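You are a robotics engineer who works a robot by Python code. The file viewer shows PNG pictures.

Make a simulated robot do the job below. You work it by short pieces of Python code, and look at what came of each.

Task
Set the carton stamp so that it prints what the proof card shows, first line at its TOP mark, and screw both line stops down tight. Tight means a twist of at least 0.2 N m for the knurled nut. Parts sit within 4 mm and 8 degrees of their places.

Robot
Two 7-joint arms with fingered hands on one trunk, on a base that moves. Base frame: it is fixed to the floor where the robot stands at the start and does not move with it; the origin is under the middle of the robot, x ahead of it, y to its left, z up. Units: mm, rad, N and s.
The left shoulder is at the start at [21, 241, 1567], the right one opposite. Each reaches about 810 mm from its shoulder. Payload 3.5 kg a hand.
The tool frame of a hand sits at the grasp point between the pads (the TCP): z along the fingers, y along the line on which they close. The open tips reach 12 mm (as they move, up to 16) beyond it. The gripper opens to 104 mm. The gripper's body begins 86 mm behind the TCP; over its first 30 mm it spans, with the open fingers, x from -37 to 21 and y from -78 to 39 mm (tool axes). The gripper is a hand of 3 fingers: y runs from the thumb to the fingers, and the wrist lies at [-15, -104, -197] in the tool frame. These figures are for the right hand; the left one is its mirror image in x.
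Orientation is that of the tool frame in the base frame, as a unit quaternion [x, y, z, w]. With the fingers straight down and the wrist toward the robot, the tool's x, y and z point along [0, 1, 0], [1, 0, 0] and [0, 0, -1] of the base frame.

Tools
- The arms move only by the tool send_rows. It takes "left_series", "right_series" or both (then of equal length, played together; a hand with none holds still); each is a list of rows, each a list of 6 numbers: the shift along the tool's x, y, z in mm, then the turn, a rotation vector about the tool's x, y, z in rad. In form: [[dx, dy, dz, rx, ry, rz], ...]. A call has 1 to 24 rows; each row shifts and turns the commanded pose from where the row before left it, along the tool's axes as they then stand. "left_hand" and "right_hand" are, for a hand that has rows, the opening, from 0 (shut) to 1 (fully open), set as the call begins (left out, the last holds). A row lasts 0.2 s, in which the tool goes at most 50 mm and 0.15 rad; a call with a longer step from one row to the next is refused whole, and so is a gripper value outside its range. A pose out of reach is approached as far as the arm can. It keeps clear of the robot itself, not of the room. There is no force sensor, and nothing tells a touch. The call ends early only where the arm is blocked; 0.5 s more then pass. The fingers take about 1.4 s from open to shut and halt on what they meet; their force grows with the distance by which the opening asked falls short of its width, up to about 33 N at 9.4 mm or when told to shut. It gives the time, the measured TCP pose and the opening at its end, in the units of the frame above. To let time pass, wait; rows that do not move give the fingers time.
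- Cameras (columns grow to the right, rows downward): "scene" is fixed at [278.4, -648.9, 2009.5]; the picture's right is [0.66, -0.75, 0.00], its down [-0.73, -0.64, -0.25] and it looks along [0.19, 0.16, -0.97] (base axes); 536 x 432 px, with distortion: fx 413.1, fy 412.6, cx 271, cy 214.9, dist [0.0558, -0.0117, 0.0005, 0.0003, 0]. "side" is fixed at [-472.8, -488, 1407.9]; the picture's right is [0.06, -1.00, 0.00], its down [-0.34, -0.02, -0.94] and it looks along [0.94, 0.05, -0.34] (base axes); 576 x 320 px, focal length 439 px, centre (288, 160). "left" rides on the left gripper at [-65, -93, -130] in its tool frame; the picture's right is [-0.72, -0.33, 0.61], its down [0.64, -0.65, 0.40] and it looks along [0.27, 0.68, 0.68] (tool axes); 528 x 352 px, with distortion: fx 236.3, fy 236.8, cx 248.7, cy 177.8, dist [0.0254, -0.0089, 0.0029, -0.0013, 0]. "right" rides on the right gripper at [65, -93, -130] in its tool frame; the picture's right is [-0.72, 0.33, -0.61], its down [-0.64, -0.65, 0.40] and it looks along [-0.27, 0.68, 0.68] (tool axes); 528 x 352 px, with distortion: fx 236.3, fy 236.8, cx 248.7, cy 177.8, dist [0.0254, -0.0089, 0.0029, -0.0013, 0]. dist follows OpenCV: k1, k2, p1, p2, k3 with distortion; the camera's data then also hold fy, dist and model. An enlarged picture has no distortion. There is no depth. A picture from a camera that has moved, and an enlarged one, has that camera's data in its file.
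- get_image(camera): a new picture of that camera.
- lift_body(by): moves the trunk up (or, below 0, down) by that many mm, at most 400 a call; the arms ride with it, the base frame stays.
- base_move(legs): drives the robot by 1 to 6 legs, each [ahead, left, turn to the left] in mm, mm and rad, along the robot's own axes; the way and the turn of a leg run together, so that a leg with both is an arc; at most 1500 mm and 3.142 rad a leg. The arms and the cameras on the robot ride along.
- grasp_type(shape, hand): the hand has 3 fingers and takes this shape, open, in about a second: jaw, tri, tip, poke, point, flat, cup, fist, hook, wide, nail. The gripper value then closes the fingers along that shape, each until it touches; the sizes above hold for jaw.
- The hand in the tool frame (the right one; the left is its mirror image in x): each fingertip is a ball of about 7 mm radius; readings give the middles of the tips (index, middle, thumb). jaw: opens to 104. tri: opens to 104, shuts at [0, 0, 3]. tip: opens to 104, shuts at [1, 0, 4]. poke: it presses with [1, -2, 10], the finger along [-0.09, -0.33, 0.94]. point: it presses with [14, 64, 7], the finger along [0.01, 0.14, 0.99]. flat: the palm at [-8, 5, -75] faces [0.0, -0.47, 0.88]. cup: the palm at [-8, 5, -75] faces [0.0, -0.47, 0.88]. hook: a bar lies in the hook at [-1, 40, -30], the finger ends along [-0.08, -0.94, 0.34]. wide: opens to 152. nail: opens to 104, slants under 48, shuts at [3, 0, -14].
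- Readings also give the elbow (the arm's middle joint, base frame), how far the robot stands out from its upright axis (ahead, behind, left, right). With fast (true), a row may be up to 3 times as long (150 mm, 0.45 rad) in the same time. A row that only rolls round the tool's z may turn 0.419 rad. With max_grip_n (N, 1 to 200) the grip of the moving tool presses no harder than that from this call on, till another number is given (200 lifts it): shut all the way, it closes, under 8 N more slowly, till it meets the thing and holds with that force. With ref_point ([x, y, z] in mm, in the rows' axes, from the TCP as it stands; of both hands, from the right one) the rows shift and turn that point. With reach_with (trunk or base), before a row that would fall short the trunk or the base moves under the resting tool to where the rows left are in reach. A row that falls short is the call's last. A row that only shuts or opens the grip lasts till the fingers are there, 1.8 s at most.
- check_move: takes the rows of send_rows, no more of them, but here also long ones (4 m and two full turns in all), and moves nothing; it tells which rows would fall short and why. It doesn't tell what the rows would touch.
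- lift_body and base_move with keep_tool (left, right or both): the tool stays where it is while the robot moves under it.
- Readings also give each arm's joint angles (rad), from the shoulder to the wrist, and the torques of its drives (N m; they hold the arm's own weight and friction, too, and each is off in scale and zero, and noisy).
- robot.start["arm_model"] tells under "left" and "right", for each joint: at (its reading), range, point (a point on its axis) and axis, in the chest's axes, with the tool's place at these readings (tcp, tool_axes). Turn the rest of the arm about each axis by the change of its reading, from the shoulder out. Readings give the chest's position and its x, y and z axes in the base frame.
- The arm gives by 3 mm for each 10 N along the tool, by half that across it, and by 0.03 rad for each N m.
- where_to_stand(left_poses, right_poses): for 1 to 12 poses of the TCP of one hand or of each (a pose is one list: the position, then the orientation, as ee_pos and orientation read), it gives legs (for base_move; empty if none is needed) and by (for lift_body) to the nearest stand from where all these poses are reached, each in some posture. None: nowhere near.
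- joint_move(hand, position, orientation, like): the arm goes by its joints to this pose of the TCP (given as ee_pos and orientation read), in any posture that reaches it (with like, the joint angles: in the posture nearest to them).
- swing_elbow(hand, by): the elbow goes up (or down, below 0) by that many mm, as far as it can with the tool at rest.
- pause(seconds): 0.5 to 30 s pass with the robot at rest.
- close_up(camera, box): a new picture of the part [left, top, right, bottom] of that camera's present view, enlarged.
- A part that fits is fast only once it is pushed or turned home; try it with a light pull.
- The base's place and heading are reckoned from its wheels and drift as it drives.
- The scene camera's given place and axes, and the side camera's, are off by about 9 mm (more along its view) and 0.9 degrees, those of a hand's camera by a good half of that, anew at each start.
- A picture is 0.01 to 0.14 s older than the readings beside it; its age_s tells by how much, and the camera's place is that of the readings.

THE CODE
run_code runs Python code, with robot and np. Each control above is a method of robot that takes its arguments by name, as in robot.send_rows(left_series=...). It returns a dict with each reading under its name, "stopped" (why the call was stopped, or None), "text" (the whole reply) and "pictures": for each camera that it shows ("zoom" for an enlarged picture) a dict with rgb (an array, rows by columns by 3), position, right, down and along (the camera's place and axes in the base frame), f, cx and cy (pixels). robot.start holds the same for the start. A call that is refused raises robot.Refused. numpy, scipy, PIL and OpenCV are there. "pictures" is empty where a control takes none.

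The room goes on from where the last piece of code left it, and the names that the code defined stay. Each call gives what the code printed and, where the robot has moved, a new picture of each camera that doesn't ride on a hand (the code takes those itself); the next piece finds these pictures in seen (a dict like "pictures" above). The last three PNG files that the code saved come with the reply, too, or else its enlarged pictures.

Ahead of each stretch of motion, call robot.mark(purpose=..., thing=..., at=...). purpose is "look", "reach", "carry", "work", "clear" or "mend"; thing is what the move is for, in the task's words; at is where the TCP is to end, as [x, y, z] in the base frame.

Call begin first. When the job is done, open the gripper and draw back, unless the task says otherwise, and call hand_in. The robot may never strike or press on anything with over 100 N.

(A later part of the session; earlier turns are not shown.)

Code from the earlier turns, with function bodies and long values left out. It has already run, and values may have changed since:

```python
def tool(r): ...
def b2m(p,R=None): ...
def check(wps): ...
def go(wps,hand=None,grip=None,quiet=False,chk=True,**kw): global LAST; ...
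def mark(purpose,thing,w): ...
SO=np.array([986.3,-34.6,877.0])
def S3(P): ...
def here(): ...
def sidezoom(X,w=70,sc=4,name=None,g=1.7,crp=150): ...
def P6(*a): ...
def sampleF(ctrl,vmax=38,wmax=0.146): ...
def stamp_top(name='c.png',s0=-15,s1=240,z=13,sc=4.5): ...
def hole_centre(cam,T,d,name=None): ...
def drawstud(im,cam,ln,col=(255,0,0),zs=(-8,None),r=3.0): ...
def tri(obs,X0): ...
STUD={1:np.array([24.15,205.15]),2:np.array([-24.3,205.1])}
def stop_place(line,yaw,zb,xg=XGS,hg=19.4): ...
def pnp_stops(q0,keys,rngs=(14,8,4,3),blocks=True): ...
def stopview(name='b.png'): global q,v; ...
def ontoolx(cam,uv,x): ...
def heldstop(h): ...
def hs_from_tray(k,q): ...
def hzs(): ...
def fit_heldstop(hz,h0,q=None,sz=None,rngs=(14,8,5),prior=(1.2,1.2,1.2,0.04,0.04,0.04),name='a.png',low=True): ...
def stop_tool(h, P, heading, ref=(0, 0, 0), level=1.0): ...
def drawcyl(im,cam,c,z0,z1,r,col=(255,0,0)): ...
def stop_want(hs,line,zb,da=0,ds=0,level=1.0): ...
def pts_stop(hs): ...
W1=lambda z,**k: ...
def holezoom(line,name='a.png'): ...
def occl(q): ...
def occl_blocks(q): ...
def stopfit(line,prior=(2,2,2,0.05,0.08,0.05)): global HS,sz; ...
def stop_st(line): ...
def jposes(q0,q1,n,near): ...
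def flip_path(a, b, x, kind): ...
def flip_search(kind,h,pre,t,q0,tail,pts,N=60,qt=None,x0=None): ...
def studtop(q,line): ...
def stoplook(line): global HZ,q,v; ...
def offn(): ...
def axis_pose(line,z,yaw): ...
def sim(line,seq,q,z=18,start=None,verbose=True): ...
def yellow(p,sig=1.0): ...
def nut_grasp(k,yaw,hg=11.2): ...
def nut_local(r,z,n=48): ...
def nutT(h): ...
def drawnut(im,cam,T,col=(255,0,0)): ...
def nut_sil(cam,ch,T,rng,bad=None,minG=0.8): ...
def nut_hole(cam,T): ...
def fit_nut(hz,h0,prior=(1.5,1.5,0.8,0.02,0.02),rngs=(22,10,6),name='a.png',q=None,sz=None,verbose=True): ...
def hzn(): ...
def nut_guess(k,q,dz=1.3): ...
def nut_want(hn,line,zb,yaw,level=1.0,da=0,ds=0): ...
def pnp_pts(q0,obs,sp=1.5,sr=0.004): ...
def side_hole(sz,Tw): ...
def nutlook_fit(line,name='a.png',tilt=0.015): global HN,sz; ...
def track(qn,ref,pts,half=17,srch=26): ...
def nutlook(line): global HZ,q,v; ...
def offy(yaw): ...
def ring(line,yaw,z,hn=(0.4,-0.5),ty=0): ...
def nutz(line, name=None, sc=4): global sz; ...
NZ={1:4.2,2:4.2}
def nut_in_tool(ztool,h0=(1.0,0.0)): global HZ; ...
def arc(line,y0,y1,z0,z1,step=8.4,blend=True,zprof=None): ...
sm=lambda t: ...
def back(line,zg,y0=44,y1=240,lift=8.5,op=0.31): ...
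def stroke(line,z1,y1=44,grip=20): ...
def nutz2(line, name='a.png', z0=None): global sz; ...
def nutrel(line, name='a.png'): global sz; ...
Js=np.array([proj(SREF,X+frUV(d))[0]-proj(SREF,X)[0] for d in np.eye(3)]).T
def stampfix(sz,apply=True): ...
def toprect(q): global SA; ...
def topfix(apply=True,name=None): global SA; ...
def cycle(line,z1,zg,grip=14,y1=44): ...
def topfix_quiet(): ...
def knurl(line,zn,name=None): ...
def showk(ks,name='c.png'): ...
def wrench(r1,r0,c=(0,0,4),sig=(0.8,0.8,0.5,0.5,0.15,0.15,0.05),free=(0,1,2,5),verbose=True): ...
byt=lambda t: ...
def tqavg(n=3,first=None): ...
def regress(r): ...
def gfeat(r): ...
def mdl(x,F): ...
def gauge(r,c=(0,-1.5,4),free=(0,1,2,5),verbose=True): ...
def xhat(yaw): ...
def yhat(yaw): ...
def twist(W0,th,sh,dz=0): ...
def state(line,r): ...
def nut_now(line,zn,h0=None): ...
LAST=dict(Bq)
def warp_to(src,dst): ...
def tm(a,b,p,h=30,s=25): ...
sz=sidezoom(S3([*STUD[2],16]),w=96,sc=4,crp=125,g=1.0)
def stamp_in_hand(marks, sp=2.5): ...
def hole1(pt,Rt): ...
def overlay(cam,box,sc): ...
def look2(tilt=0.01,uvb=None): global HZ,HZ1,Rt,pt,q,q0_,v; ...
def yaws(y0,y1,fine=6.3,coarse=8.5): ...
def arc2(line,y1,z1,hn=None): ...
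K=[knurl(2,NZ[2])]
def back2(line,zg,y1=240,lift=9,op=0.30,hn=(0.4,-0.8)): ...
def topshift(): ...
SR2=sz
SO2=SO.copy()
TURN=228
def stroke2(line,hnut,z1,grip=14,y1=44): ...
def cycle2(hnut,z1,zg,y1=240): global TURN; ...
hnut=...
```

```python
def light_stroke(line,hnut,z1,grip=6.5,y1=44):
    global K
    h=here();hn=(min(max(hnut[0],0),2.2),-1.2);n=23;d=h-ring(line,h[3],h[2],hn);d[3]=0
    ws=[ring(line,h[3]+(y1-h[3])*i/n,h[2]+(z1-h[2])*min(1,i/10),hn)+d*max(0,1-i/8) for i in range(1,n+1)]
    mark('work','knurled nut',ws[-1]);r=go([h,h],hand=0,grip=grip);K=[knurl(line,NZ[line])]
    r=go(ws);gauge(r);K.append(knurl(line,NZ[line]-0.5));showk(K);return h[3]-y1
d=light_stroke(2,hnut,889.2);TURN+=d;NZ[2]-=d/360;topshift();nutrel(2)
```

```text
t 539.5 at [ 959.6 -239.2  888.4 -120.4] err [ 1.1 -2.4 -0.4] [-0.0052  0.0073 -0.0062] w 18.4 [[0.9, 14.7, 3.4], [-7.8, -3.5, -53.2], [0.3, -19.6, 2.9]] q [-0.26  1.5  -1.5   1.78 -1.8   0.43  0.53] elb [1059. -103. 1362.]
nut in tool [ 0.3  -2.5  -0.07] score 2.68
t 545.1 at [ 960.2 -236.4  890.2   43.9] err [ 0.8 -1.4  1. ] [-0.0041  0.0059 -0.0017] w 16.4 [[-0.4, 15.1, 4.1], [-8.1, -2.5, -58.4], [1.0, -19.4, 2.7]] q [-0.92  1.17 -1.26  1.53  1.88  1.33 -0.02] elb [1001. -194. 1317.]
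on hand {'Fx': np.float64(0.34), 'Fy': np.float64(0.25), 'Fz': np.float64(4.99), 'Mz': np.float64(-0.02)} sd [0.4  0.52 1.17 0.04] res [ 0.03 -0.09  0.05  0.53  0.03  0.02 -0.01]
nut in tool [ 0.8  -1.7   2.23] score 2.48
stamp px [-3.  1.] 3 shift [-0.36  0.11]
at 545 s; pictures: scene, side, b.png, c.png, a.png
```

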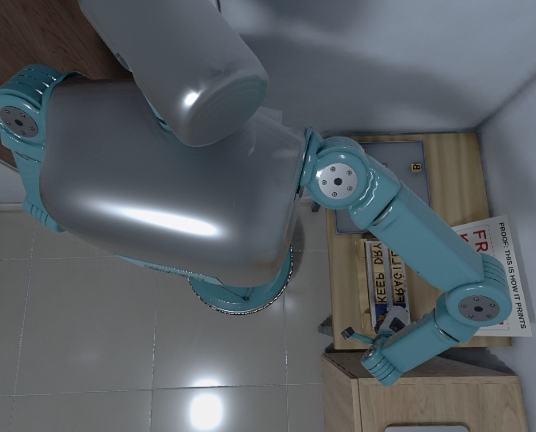

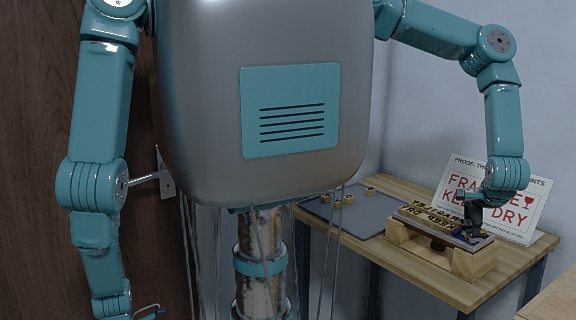

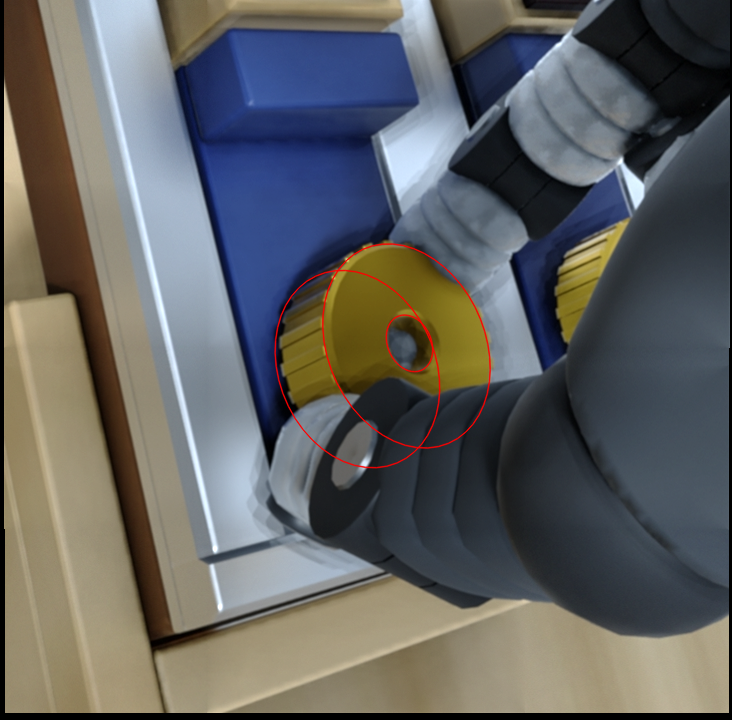

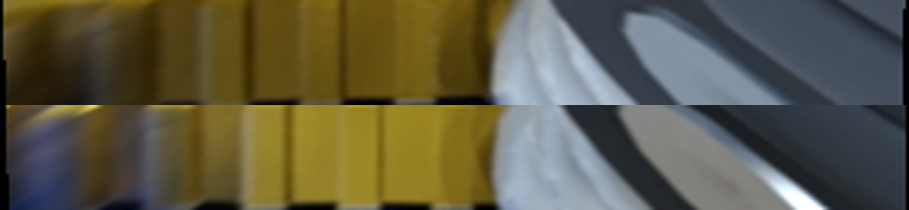

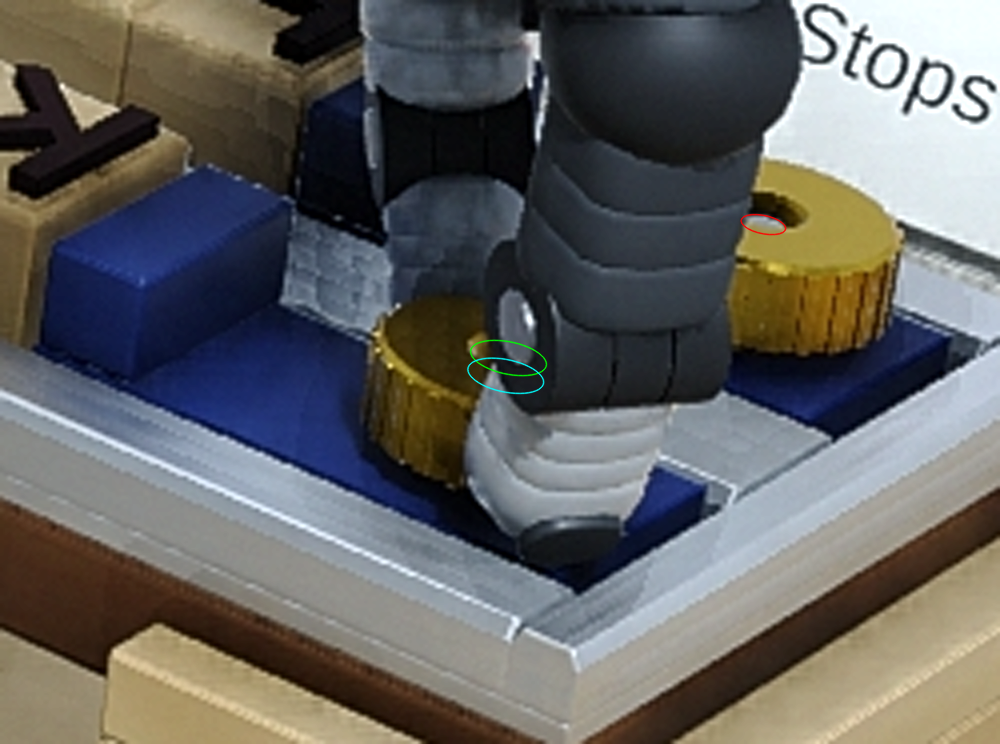

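```python
ws=back2(2,888.6,hn=(-0.2,-0.6));mark('work','knurled nut',ws[-1]);r=go(ws,hand=0.30)
topshift();print('turned',TURN,'expected z %.2f'%NZ[2]);nutz(2);nutrel(2);hnut=nut_now(2,NZ[2])
```

```text
t 551.7 at [ 959.8 -238.4  888.7 -120.2] err [ 1.5 -1.9  0.1] [-0.0049  0.0053 -0.0034] w 30.0 [[-0.6, 23.0, 5.8], [-8.4, -3.8, -47.4], [0.4, -23.7, 2.3]] q [-0.28  1.51 -1.47  1.78 -1.8   0.44  0.52] elb [1061. -105. 1362.]
stamp px [-0.5  0.5] 4 shift [-0.11 -0.01]
turned 1395.6599999999999 expected z 0.66
nut z 0.66 side offset px 3.6 hole r 3.9
nut in tool [ 0.5  -0.4   0.77] score 2.51
at 552 s; pictures: scene, side, a.png, b.png
```

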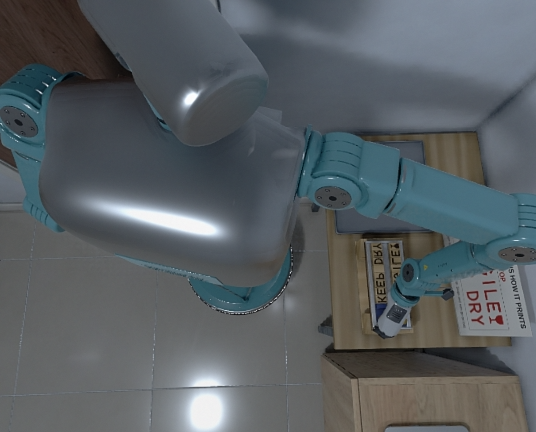

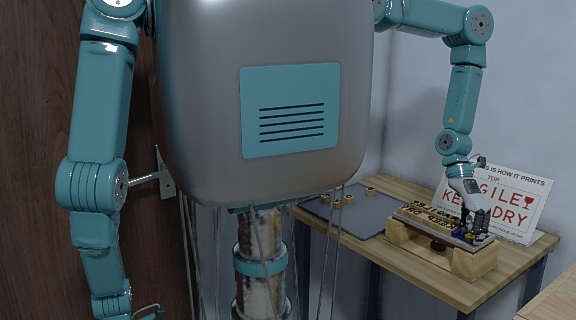

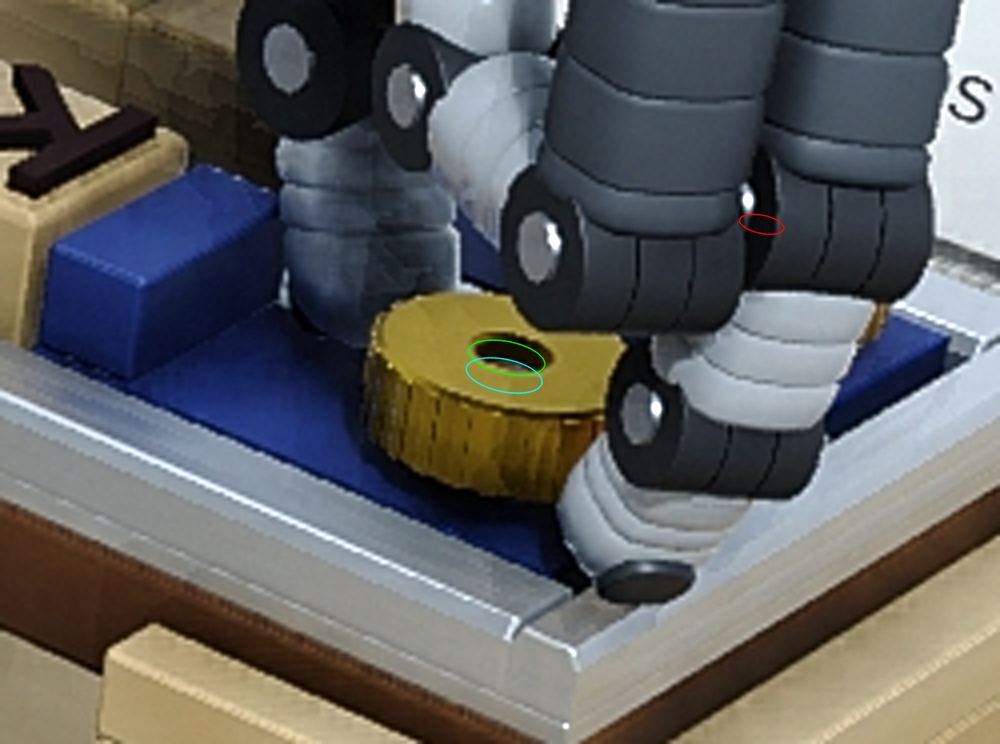

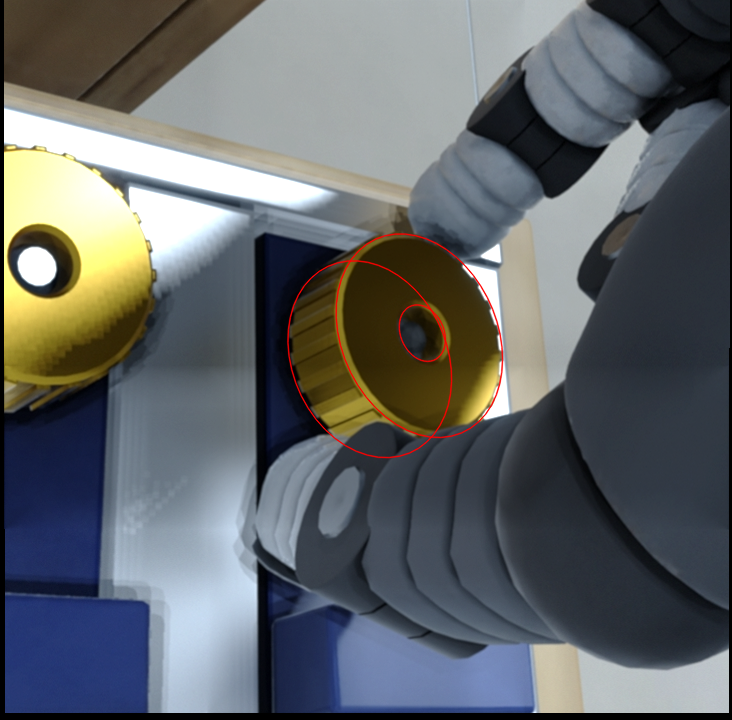

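```python
h=here();hn=(0.6,-1.2);d=h-ring(2,h[3],h[2],hn);d[3]=0;z1=888.9;n=24;y1=40
ws=[ring(2,h[3]+(y1-h[3])*i/n,h[2]+(z1-h[2])*min(1,i/10),hn)+d*max(0,1-i/8) for i in range(1,n+1)]
mark('work','knurled nut',ws[-1]);r=go([h,h],hand=0,grip=6.5);K=[knurl(2,NZ[2])];yl=240
for seg in (ws[:15],ws[15:20],ws[20:]):
    r=go(seg);TURN+=yl-seg[-1][3];NZ[2]-=(yl-seg[-1][3])/360;yl=seg[-1][3];x=state(2,r)
    if r['right_fingertips'][2][0]<-2.2 or x[0]>3.8: print('resistance');break
showk(K);topshift();nutrel(2);print(TURN,NZ[2])
```

```text
t 553.2 at [ 959.8 -238.9  888.7 -120.2] err [ 1.5 -2.4  0.1] [-0.0049  0.0053 -0.0034] w 18.8 [[0.3, 16.4, 4.1], [-6.9, -3.5, -53.2], [0.8, -19.4, 2.9]] q [-0.28  1.51 -1.47  1.78 -1.8   0.44  0.52] elb [1061. -105. 1362.]
nut in tool [ 0.05 -1.3   0.77] score 2.63
t 556.7 at [ 958.  -238.6  888.9  115. ] err [ 0.1 -2.9  0. ] [-0.0043  0.0092  0.0008] w 19.7 [[0.3, 16.4, 4.1], [-7.5, -3.1, -57.8], [-0.3, -17.7, 3.1]] q [-0.8   1.25 -1.34  1.22  1.04  1.18 -0.37] elb [1017. -169. 1320.]
nut in tool [-0.5  -1.1   1.32] score 3.71
index lag 3 thumb 1
on hand {'Fx': np.float64(1.67), 'Fy': np.float64(2.16), 'Fz': np.float64(1.82), 'Mz': np.float64(-0.14)} sd [0.41 0.56 1.16 0.04] res [ 0.35  0.13 -0.14 -0.38 -0.03 -0.01  0.01]
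t 558.1 at [ 960.9 -236.6  889.9   73.4] err [ 1.6 -1.3  1. ] [-0.0011  0.0039  0.001 ] w 18.2 [[0.6, 15.5, 4.1], [-8.3, -3.2, -59.4], [0.0, -19.6, 3.6]] q [-0.94  1.18 -1.24  1.36  1.5   1.28 -0.15] elb [1001. -191. 1317.]
nut in tool [-0.8  -1.1   2.44] score 3.75
index lag 5 thumb 2
on hand {'Fx': np.float64(1.89), 'Fy': np.float64(0.24), 'Fz': np.float64(1.43), 'Mz': np.float64(-0.11)} sd [0.41 0.51 1.14 0.04] res [ 0.27  0.67 -0.22 -0.18 -0.03 -0.04  0.01]
t 559.3 at [ 960.7 -236.6  889.3   39.9] err [ 0.7 -1.   0.4] [ 0.0021  0.004  -0.0013] w 18.0 [[0.6, 15.5, 4.1], [-8.3, -3.2, -59.4], [0.0, -19.6, 3.6]] q [-0.95  1.16 -1.21  1.55  1.91  1.32  0.  ] elb [1001. -195. 1318.]
nut in tool [-0.8  -1.7   1.93] score 2.82
index lag 5 thumb 3
on hand {'Fx': np.float64(1.58), 'Fy': np.float64(1.51), 'Fz': np.float64(1.59), 'Mz': np.float64(-0.08)} sd [0.4  0.52 1.18 0.04] res [ 0.2   0.42 -0.18  0.48  0.02 -0.01 -0.  ]
stamp px [ 7.5 -1. ] 2 shift [ 0.66 -0.41]
1595.6599999999999 0.10094444444444511
at 559 s; pictures: scene, side, b.png, c.png, a.png
```

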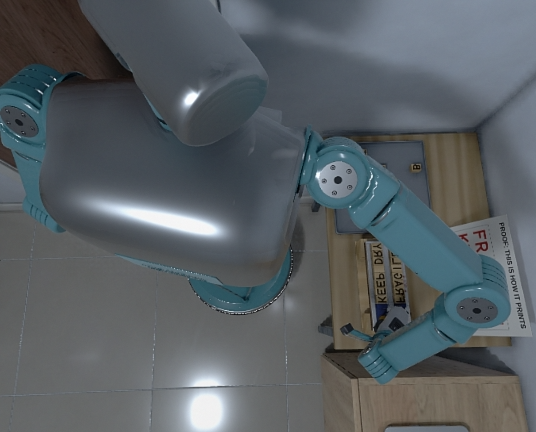

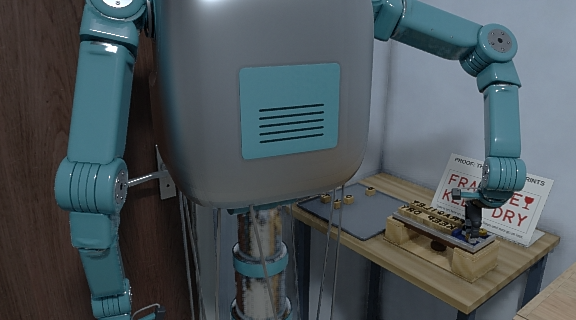

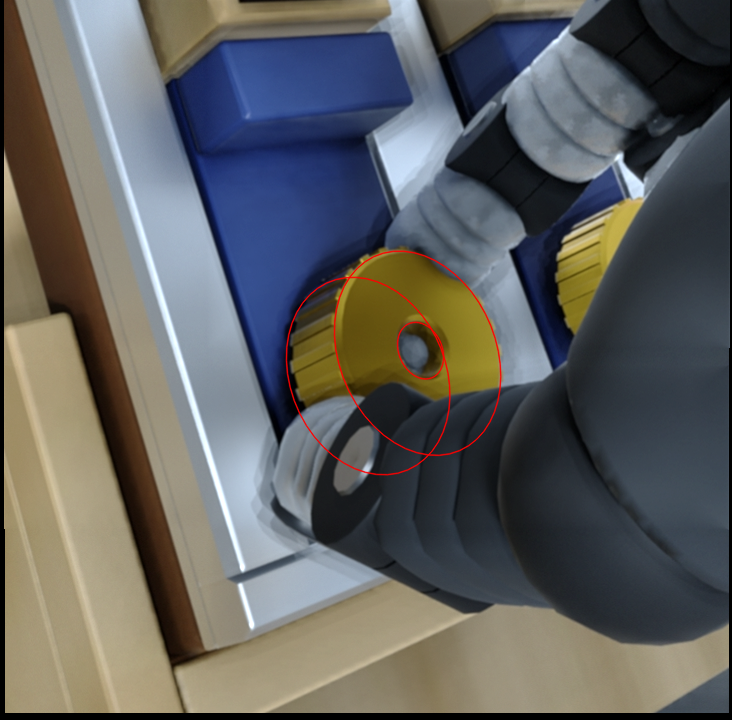

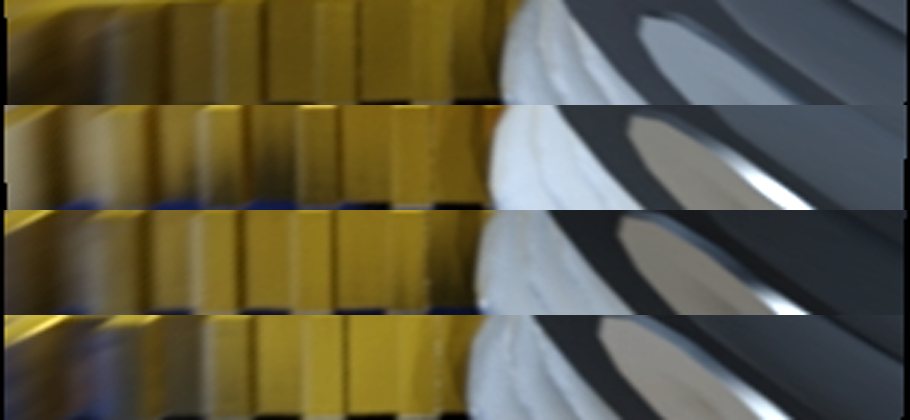

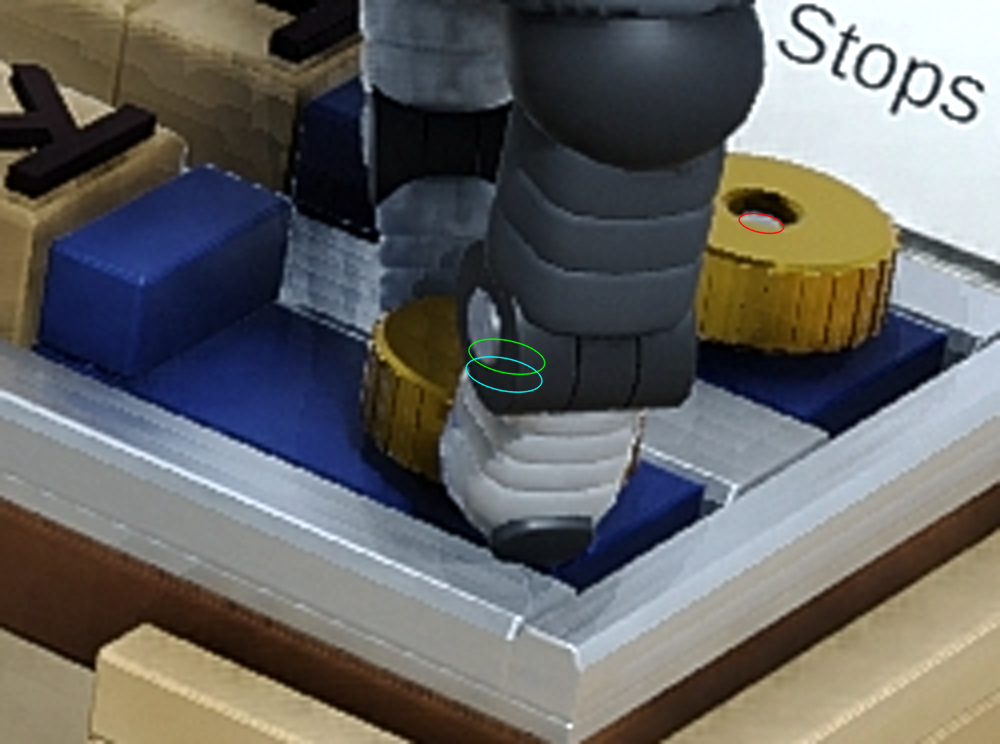

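```python
h=here();y0=h[3];y1=212;z0=h[2];zg=886.9;hn=(0.0,-1.2);d=h-ring(2,y0,z0,hn);d[3]=0
ys=np.r_[np.linspace(y0,196,20)[1:],203,208.5,211.3,212];zs=[z0+9*sm((i+1)/2.6) for i in range(18)]+list(zg+(z0+9-zg)*np.array([0.92,0.65,0.35,0.1,0]))
ws=[h]+[ring(2,y,z,hn)+d*max(0,1-(i+1)/4) for i,(y,z) in enumerate(zip(ys,zs))];print(len(ws))
mark('work','knurled nut',ws[-1]);r=go(ws,hand=0.30);gauge(r)
topshift();nutrel(2);NZ[2]=0.1;K=[knurl(2,NZ[2])];SK2=[sz]
```

```text
24
t 565.5 at [ 957.4 -242.2  887.9  212.2] err [-0.6 -4.5  1. ] [-0.0038  0.0024  0.0033] w 34.2 [[0.8, 23.1, 4.2], [-8.4, -4.7, -48.8], [-0.4, -23.4, 3.0]] q [-0.35  1.51 -1.47  1.62 -0.63  0.38 -0.26] elb [1062. -108. 1364.]
on hand {'Fx': np.float64(-0.45), 'Fy': np.float64(-0.99), 'Fz': np.float64(-2.64), 'Mz': np.float64(0.06)} sd [0.66 0.76 1.63 0.05] res [-0.25 -0.03  0.26 -0.06 -0.01  0.01  0.  ]
stamp px [ 7.5 -1. ] 2 shift [ 0.66 -0.41]
nut in tool [-0.7  -4.2   0.52] score 2.82
at 565 s; pictures: scene, side, a.png, b.png
```

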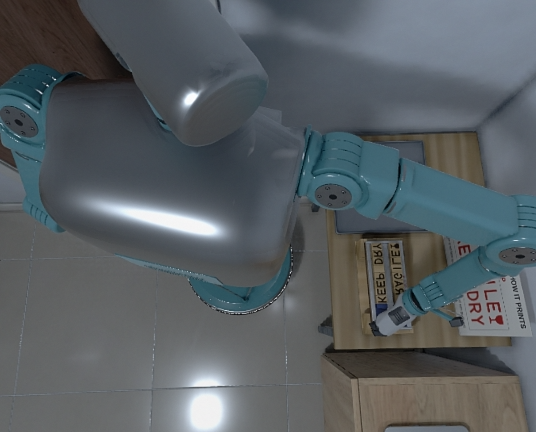

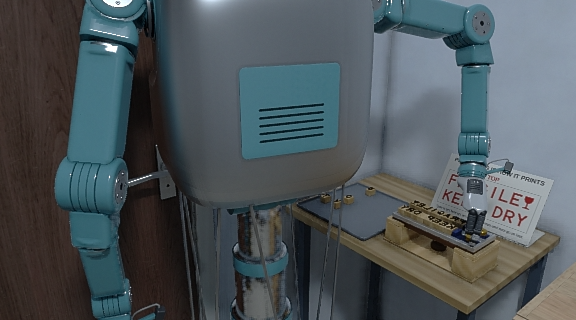

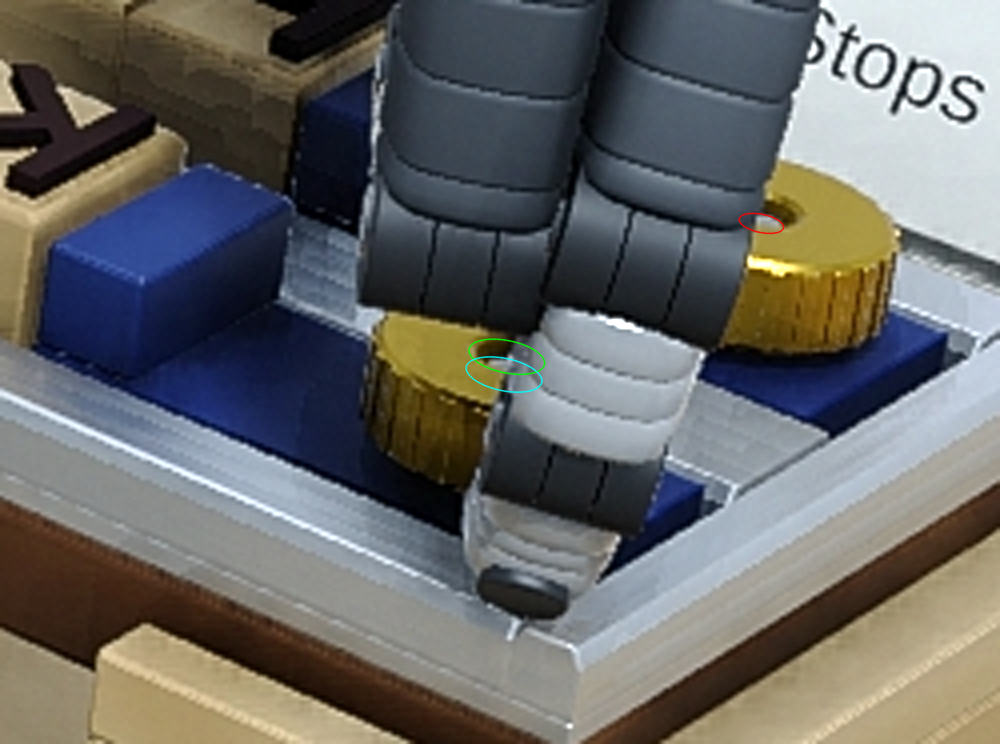

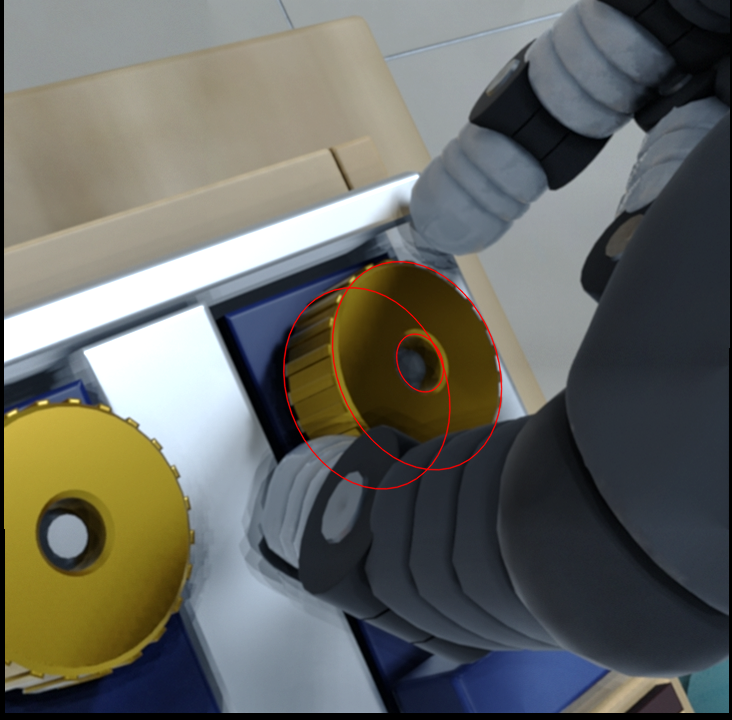

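```python
h=here();W0=h+P6(-1.9*yhat(h[3])-0.4*xhat(h[3]),0.0)
mark('work','knurled nut',twist(W0,32,7))
r=go([W0,W0,W0,W0],hand=0,grip=200);K=[];state(2,r)
r=go([twist(W0,22*t,1*t*t) for t in np.arange(1,6)/5]);state(2,r);showk(K);SK2.append(nutrel(2))
```

```text
t 566.7 at [ 961.4 -239.8  885.9  212.2] err [ 2.  -3.4 -1. ] [-0.0058  0.0025  0.0033] w 22.4 [[1.0, 14.4, 1.0], [-9.6, -2.6, -57.5], [0.3, -15.8, 2.2]] q [-0.35  1.51 -1.47  1.61 -0.64  0.4  -0.25] elb [1062. -108. 1364.]
nut in tool [-1.35 -0.8  -1.48] score 2.42
index lag 9 thumb 6
on hand {'Fx': np.float64(2.92), 'Fy': np.float64(-0.85), 'Fz': np.float64(-1.93), 'Mz': np.float64(-0.01)} sd [0.65 0.75 1.61 0.05] res [-0.22 -0.07  0.14 -0.27  0.04  0.02 -0.01]
t 568.0 at [ 960.  -241.8  886.9  190.5] err [ 0.9 -7.   0. ] [-0.0121  0.0014  0.0094] w 22.3 [[2.4, 14.0, 2.3], [-9.6, -3.2, -59.3], [-4.0, -16.5, 0.4]] q [-0.48  1.47 -1.4   1.47 -0.02  0.57 -0.55] elb [1054. -114. 1356.]
nut in tool [-3.3   0.2  -0.48] score 3.21
index lag 22 thumb -2
on hand {'Fx': np.float64(8.85), 'Fy': np.float64(-0.83), 'Fz': np.float64(-0.89), 'Mz': np.float64(-0.12)} sd [0.51 0.66 1.4  0.04] res [ 0.65  0.11 -0.04  0.15 -0.1  -0.01  0.01]
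at 568 s; pictures: scene, side, b.png, c.png, a.png
```

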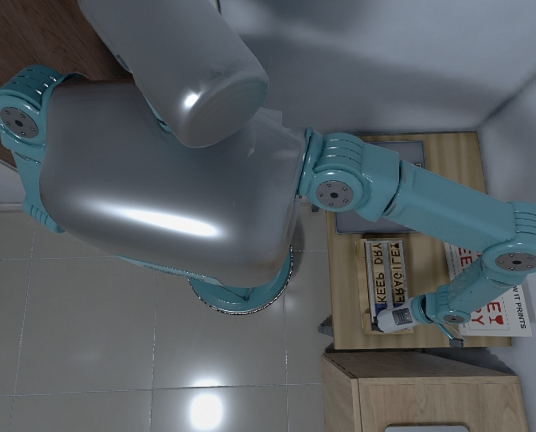

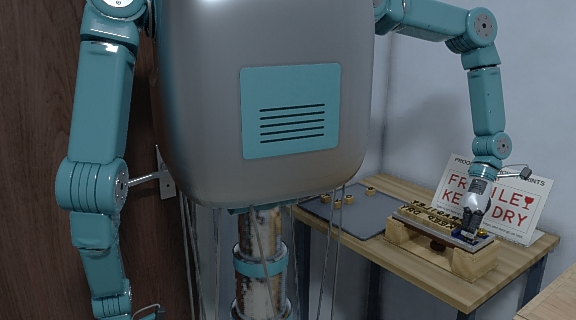

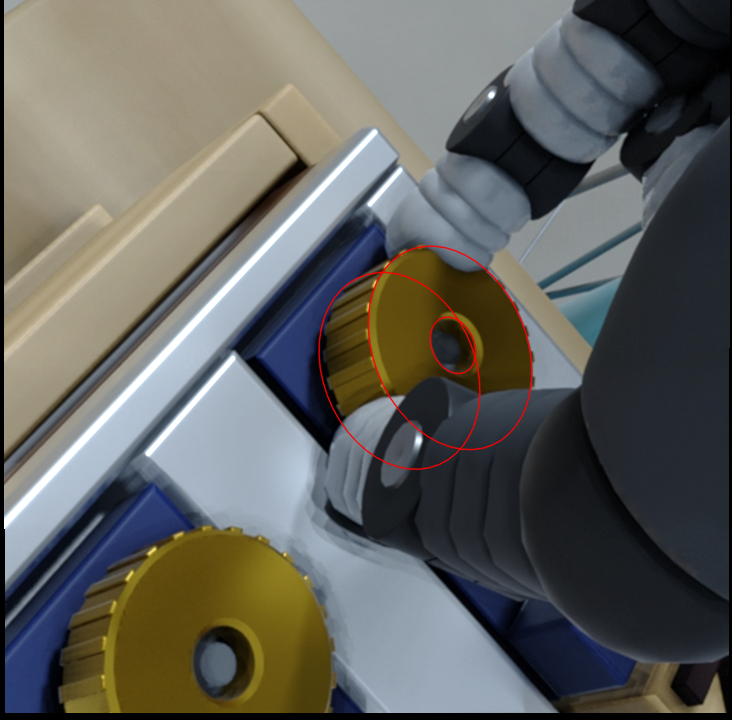

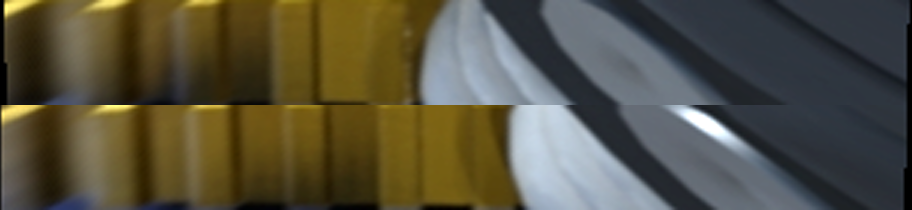

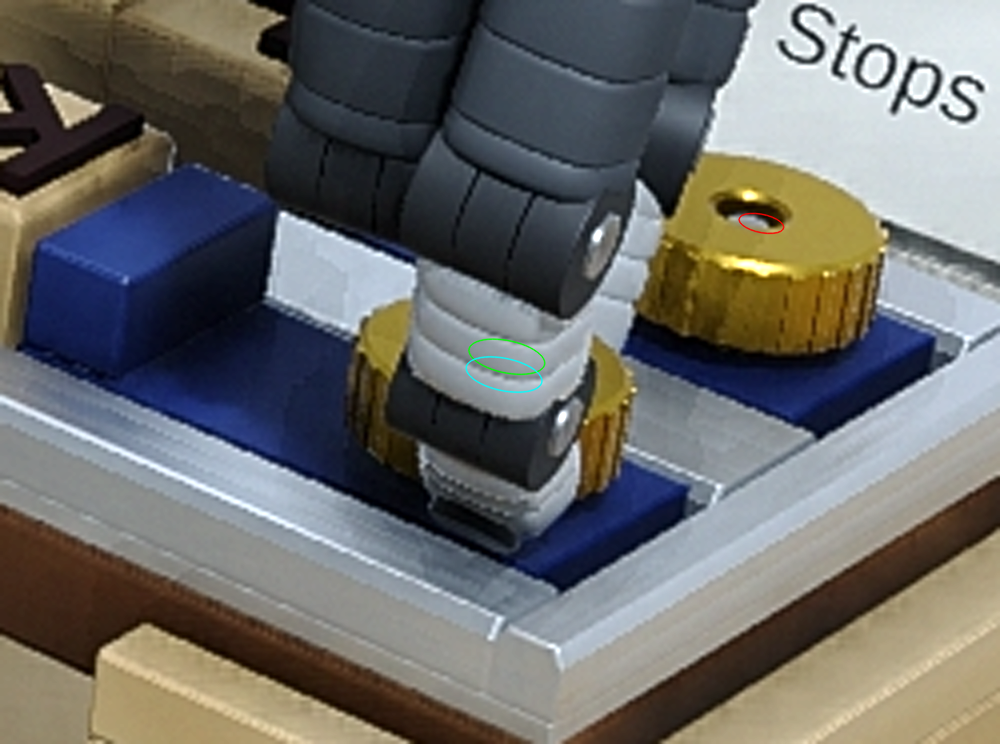

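```python
r=go([twist(W0,22+13*t,1.0,dz=0) for t in (1/3,2/3,1)]);state(2,r);showk(K);SK2.append(nutrel(2))
```

```text
t 569.1 at [ 959.8 -241.2  888.4  177.5] err [ 0.5 -6.9  1.5] [-0.0129  0.0054  0.0095] w 21.9 [[2.4, 14.0, 2.3], [-9.6, -3.2, -59.3], [-4.0, -16.5, 0.4]] q [-0.55  1.44 -1.39  1.39  0.23  0.7  -0.6 ] elb [1050. -124. 1349.]
nut in tool [-3.9   1.    1.02] score 3.15
index lag 26 thumb -0
on hand {'Fx': np.float64(8.11), 'Fy': np.float64(-1.19), 'Fz': np.float64(-1.83), 'Mz': np.float64(-0.22)} sd [0.47 0.63 1.31 0.04] res [ 0.41  0.24 -0.06  0.29 -0.04 -0.03  0.01]
at 569 s; pictures: scene, side, b.png, c.png, a.png
```

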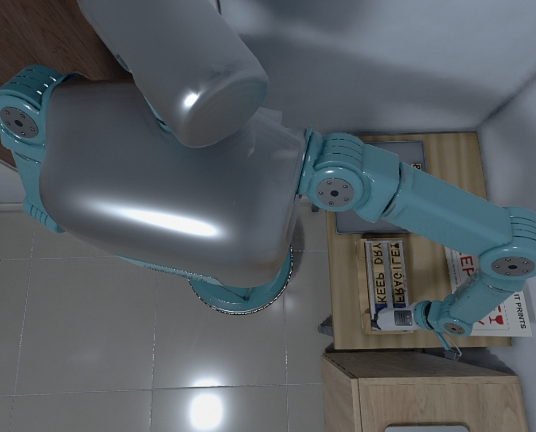

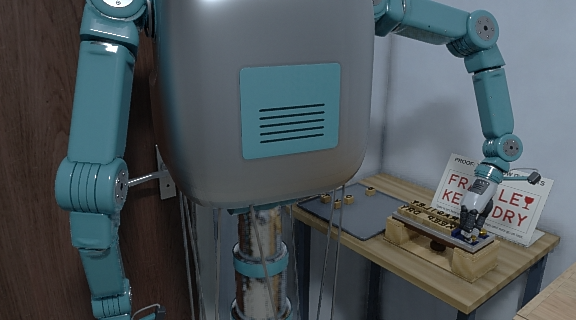

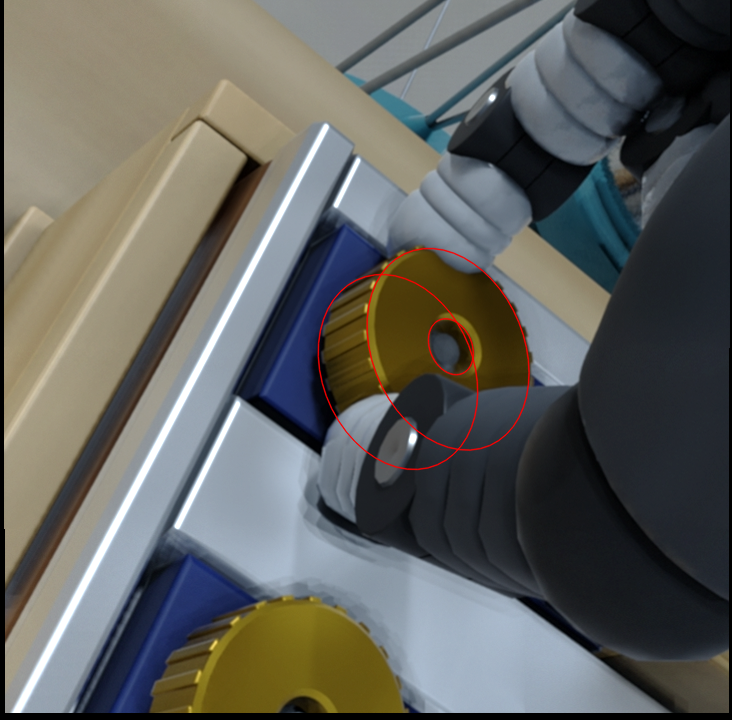

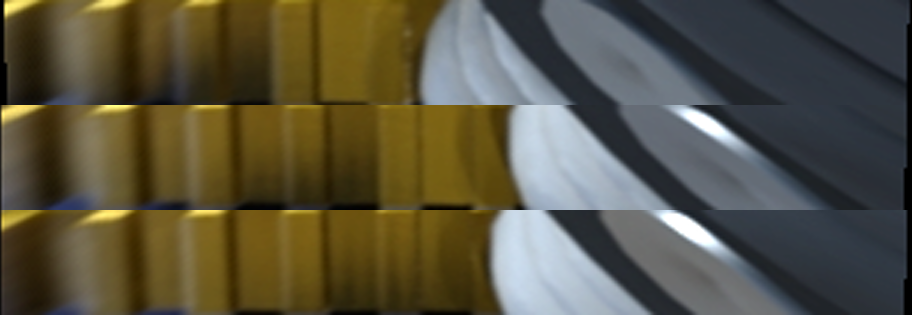

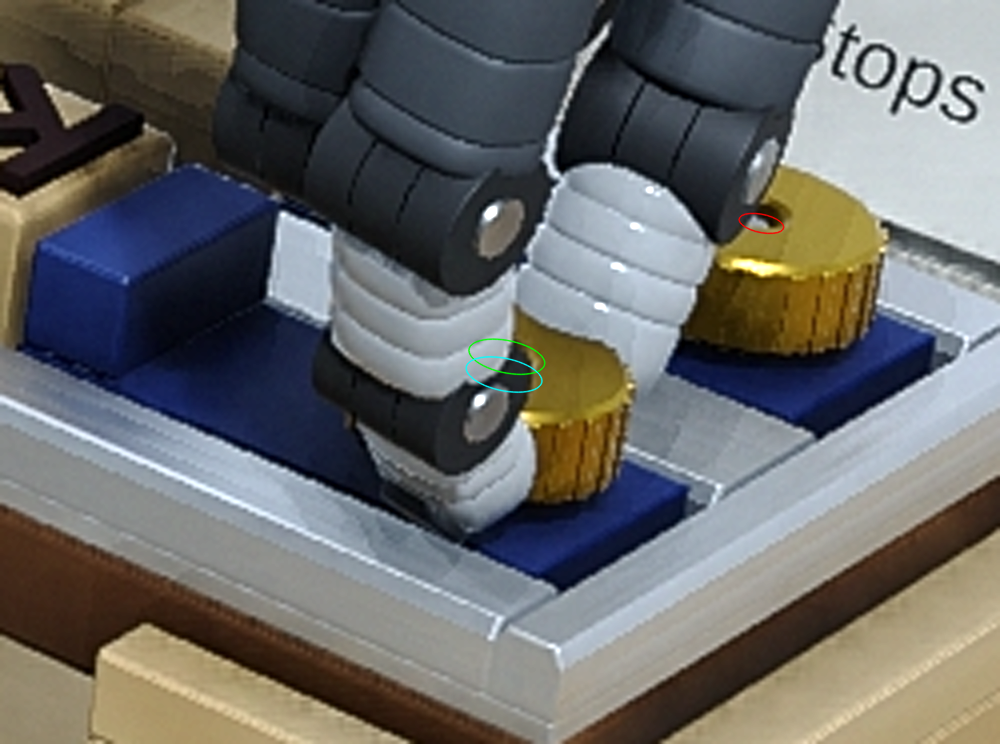

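```python
r=go([twist(W0,35+2*t,1.0+3.3*t) for t in (0.5,1)]);state(2,r);showk(K);SK2.append(nutrel(2));print(r['right_joint torques'])
```

```text
t 569.8 at [ 959.1 -240.7  887.6  176.1] err [-0.5 -9.7  0.7] [-0.0084  0.0058  0.0191] w 21.8 [[2.4, 14.0, 2.3], [-9.6, -3.2, -59.3], [0.5, -17.1, 1.9]] q [-0.55  1.44 -1.38  1.39  0.26  0.72 -0.6 ] elb [1049. -121. 1347.]
nut in tool [-2.45 -0.1   0.22] score 2.73
index lag 19 thumb 10
on hand {'Fx': np.float64(10.6), 'Fy': np.float64(0.43), 'Fz': np.float64(1.69), 'Mz': np.float64(-0.35)} sd [0.47 0.62 1.31 0.04] res [ 0.43  0.21 -0.12  0.24 -0.04 -0.02  0.01]
[1.74, 11.19, 3.04, 1.31, 1.22, 1.96, -0.13]
at 570 s; pictures: scene, side, b.png, c.png, a.png
```

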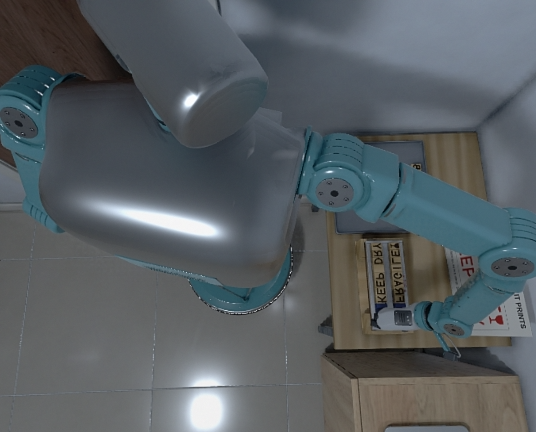

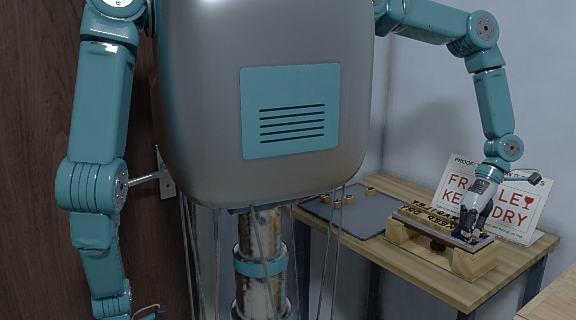

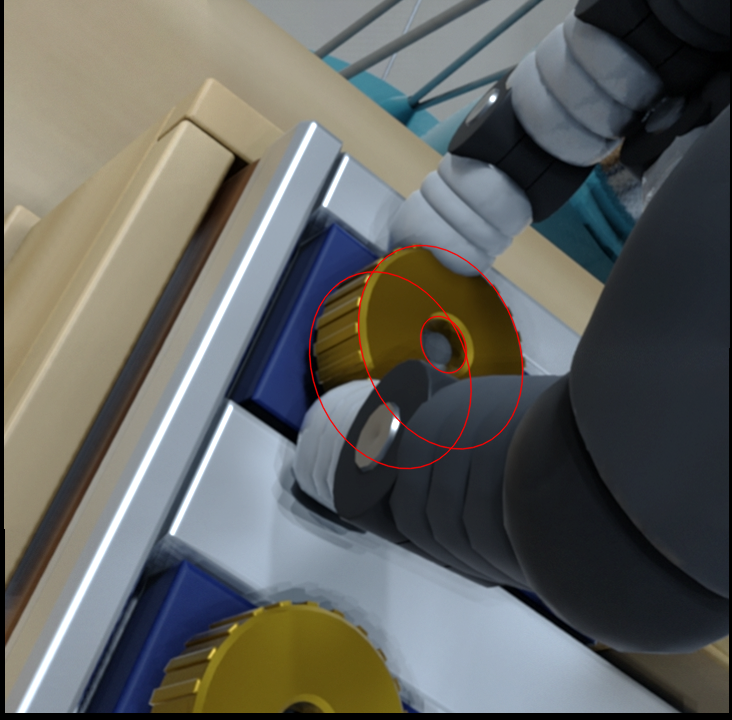

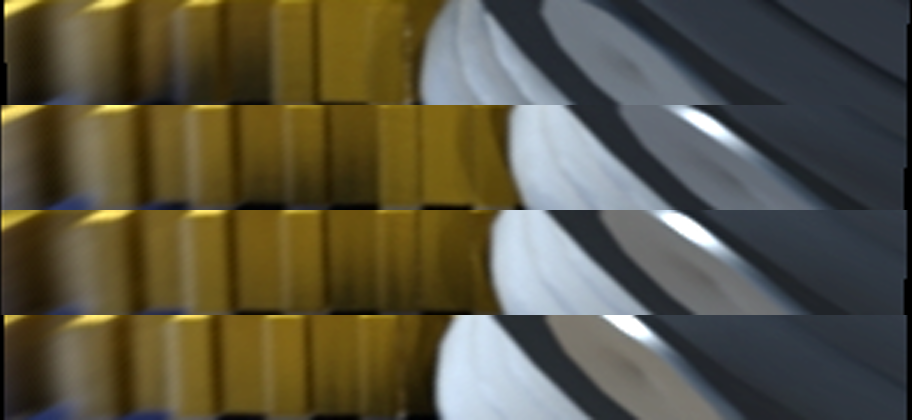

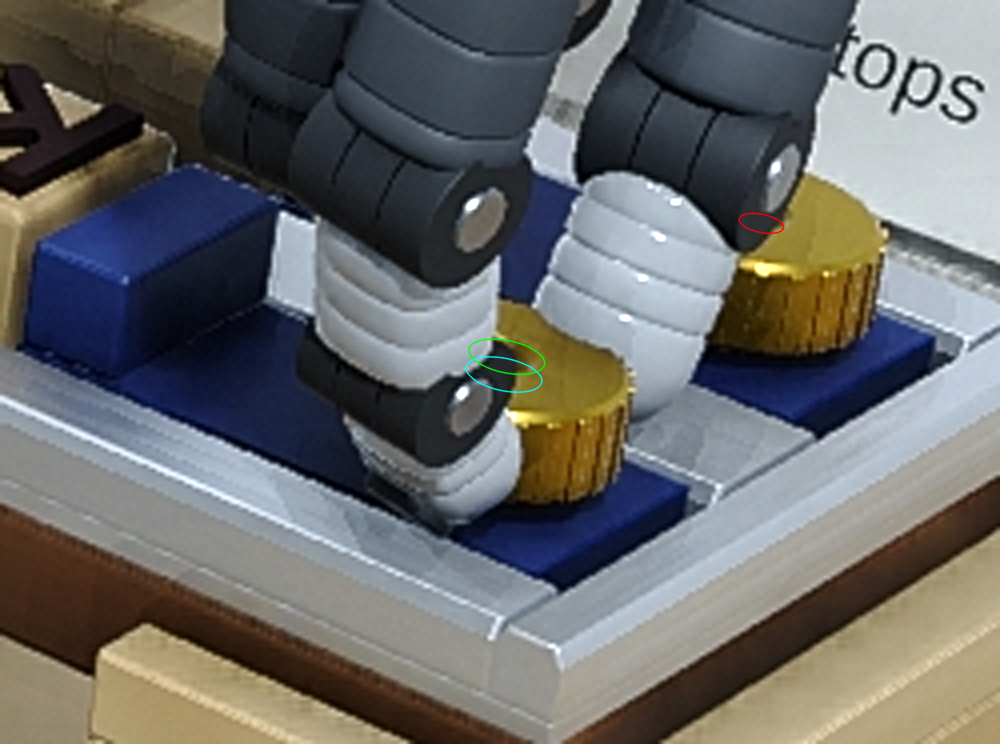

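```python
h=here();c=twist(W0,37,0.5);top=c+P6(0,0,45)
end=P6(c[0]-10,c[1]-70,1010,c[3]-10)
ws1=[h,c+P6(0,0,5),c+P6(0,0,20),top];ws2=sampleF([top,top+P6(0,-5,45),end])
print(check(ws1+ws2));mark('clear','knurled nut',end)
r=go(ws1,hand=0.27);r=go(ws2,hand=1.0)
q_=stamp_top('c.png',z=13,sc=5)
q2=sidezoom(S3([0,120,-15]),w=150,sc=2,crp=280,g=1.7,name='a.png')
s_=sidezoom(S3([0,205,8]),w=96,sc=3,crp=190,g=1.6,name='b.png')
```

```text
every row is in reach
t 571.3 at [ 962.2 -235.5  932.2  175. ] err [ 2.9 -0.7  0.3] [0.0006 0.0063 0.0002] w 30.4 [[-0.4, 19.9, 4.0], [-9.0, -4.9, -51.0], [-1.2, -22.1, 1.6]] q [-0.62  1.58 -1.4   1.54  0.4   0.74 -0.74] elb [1061. -103. 1383.]
t 572.5 at [ 950.  -308.2 1009.6  164.9] err [ 0.7 -3.5 -0.3] [-0.0026  0.0037 -0.0026] w 97.5 [[0.0, 58.4, 1.5], [-8.6, -3.9, -47.6], [-0.6, -59.7, 2.6]] q [-0.78  1.59 -1.64  1.51  0.75  1.08 -1.03] elb [1057. -112. 1392.]
at 573 s; pictures: scene, side, c.png, a.png, b.png
```

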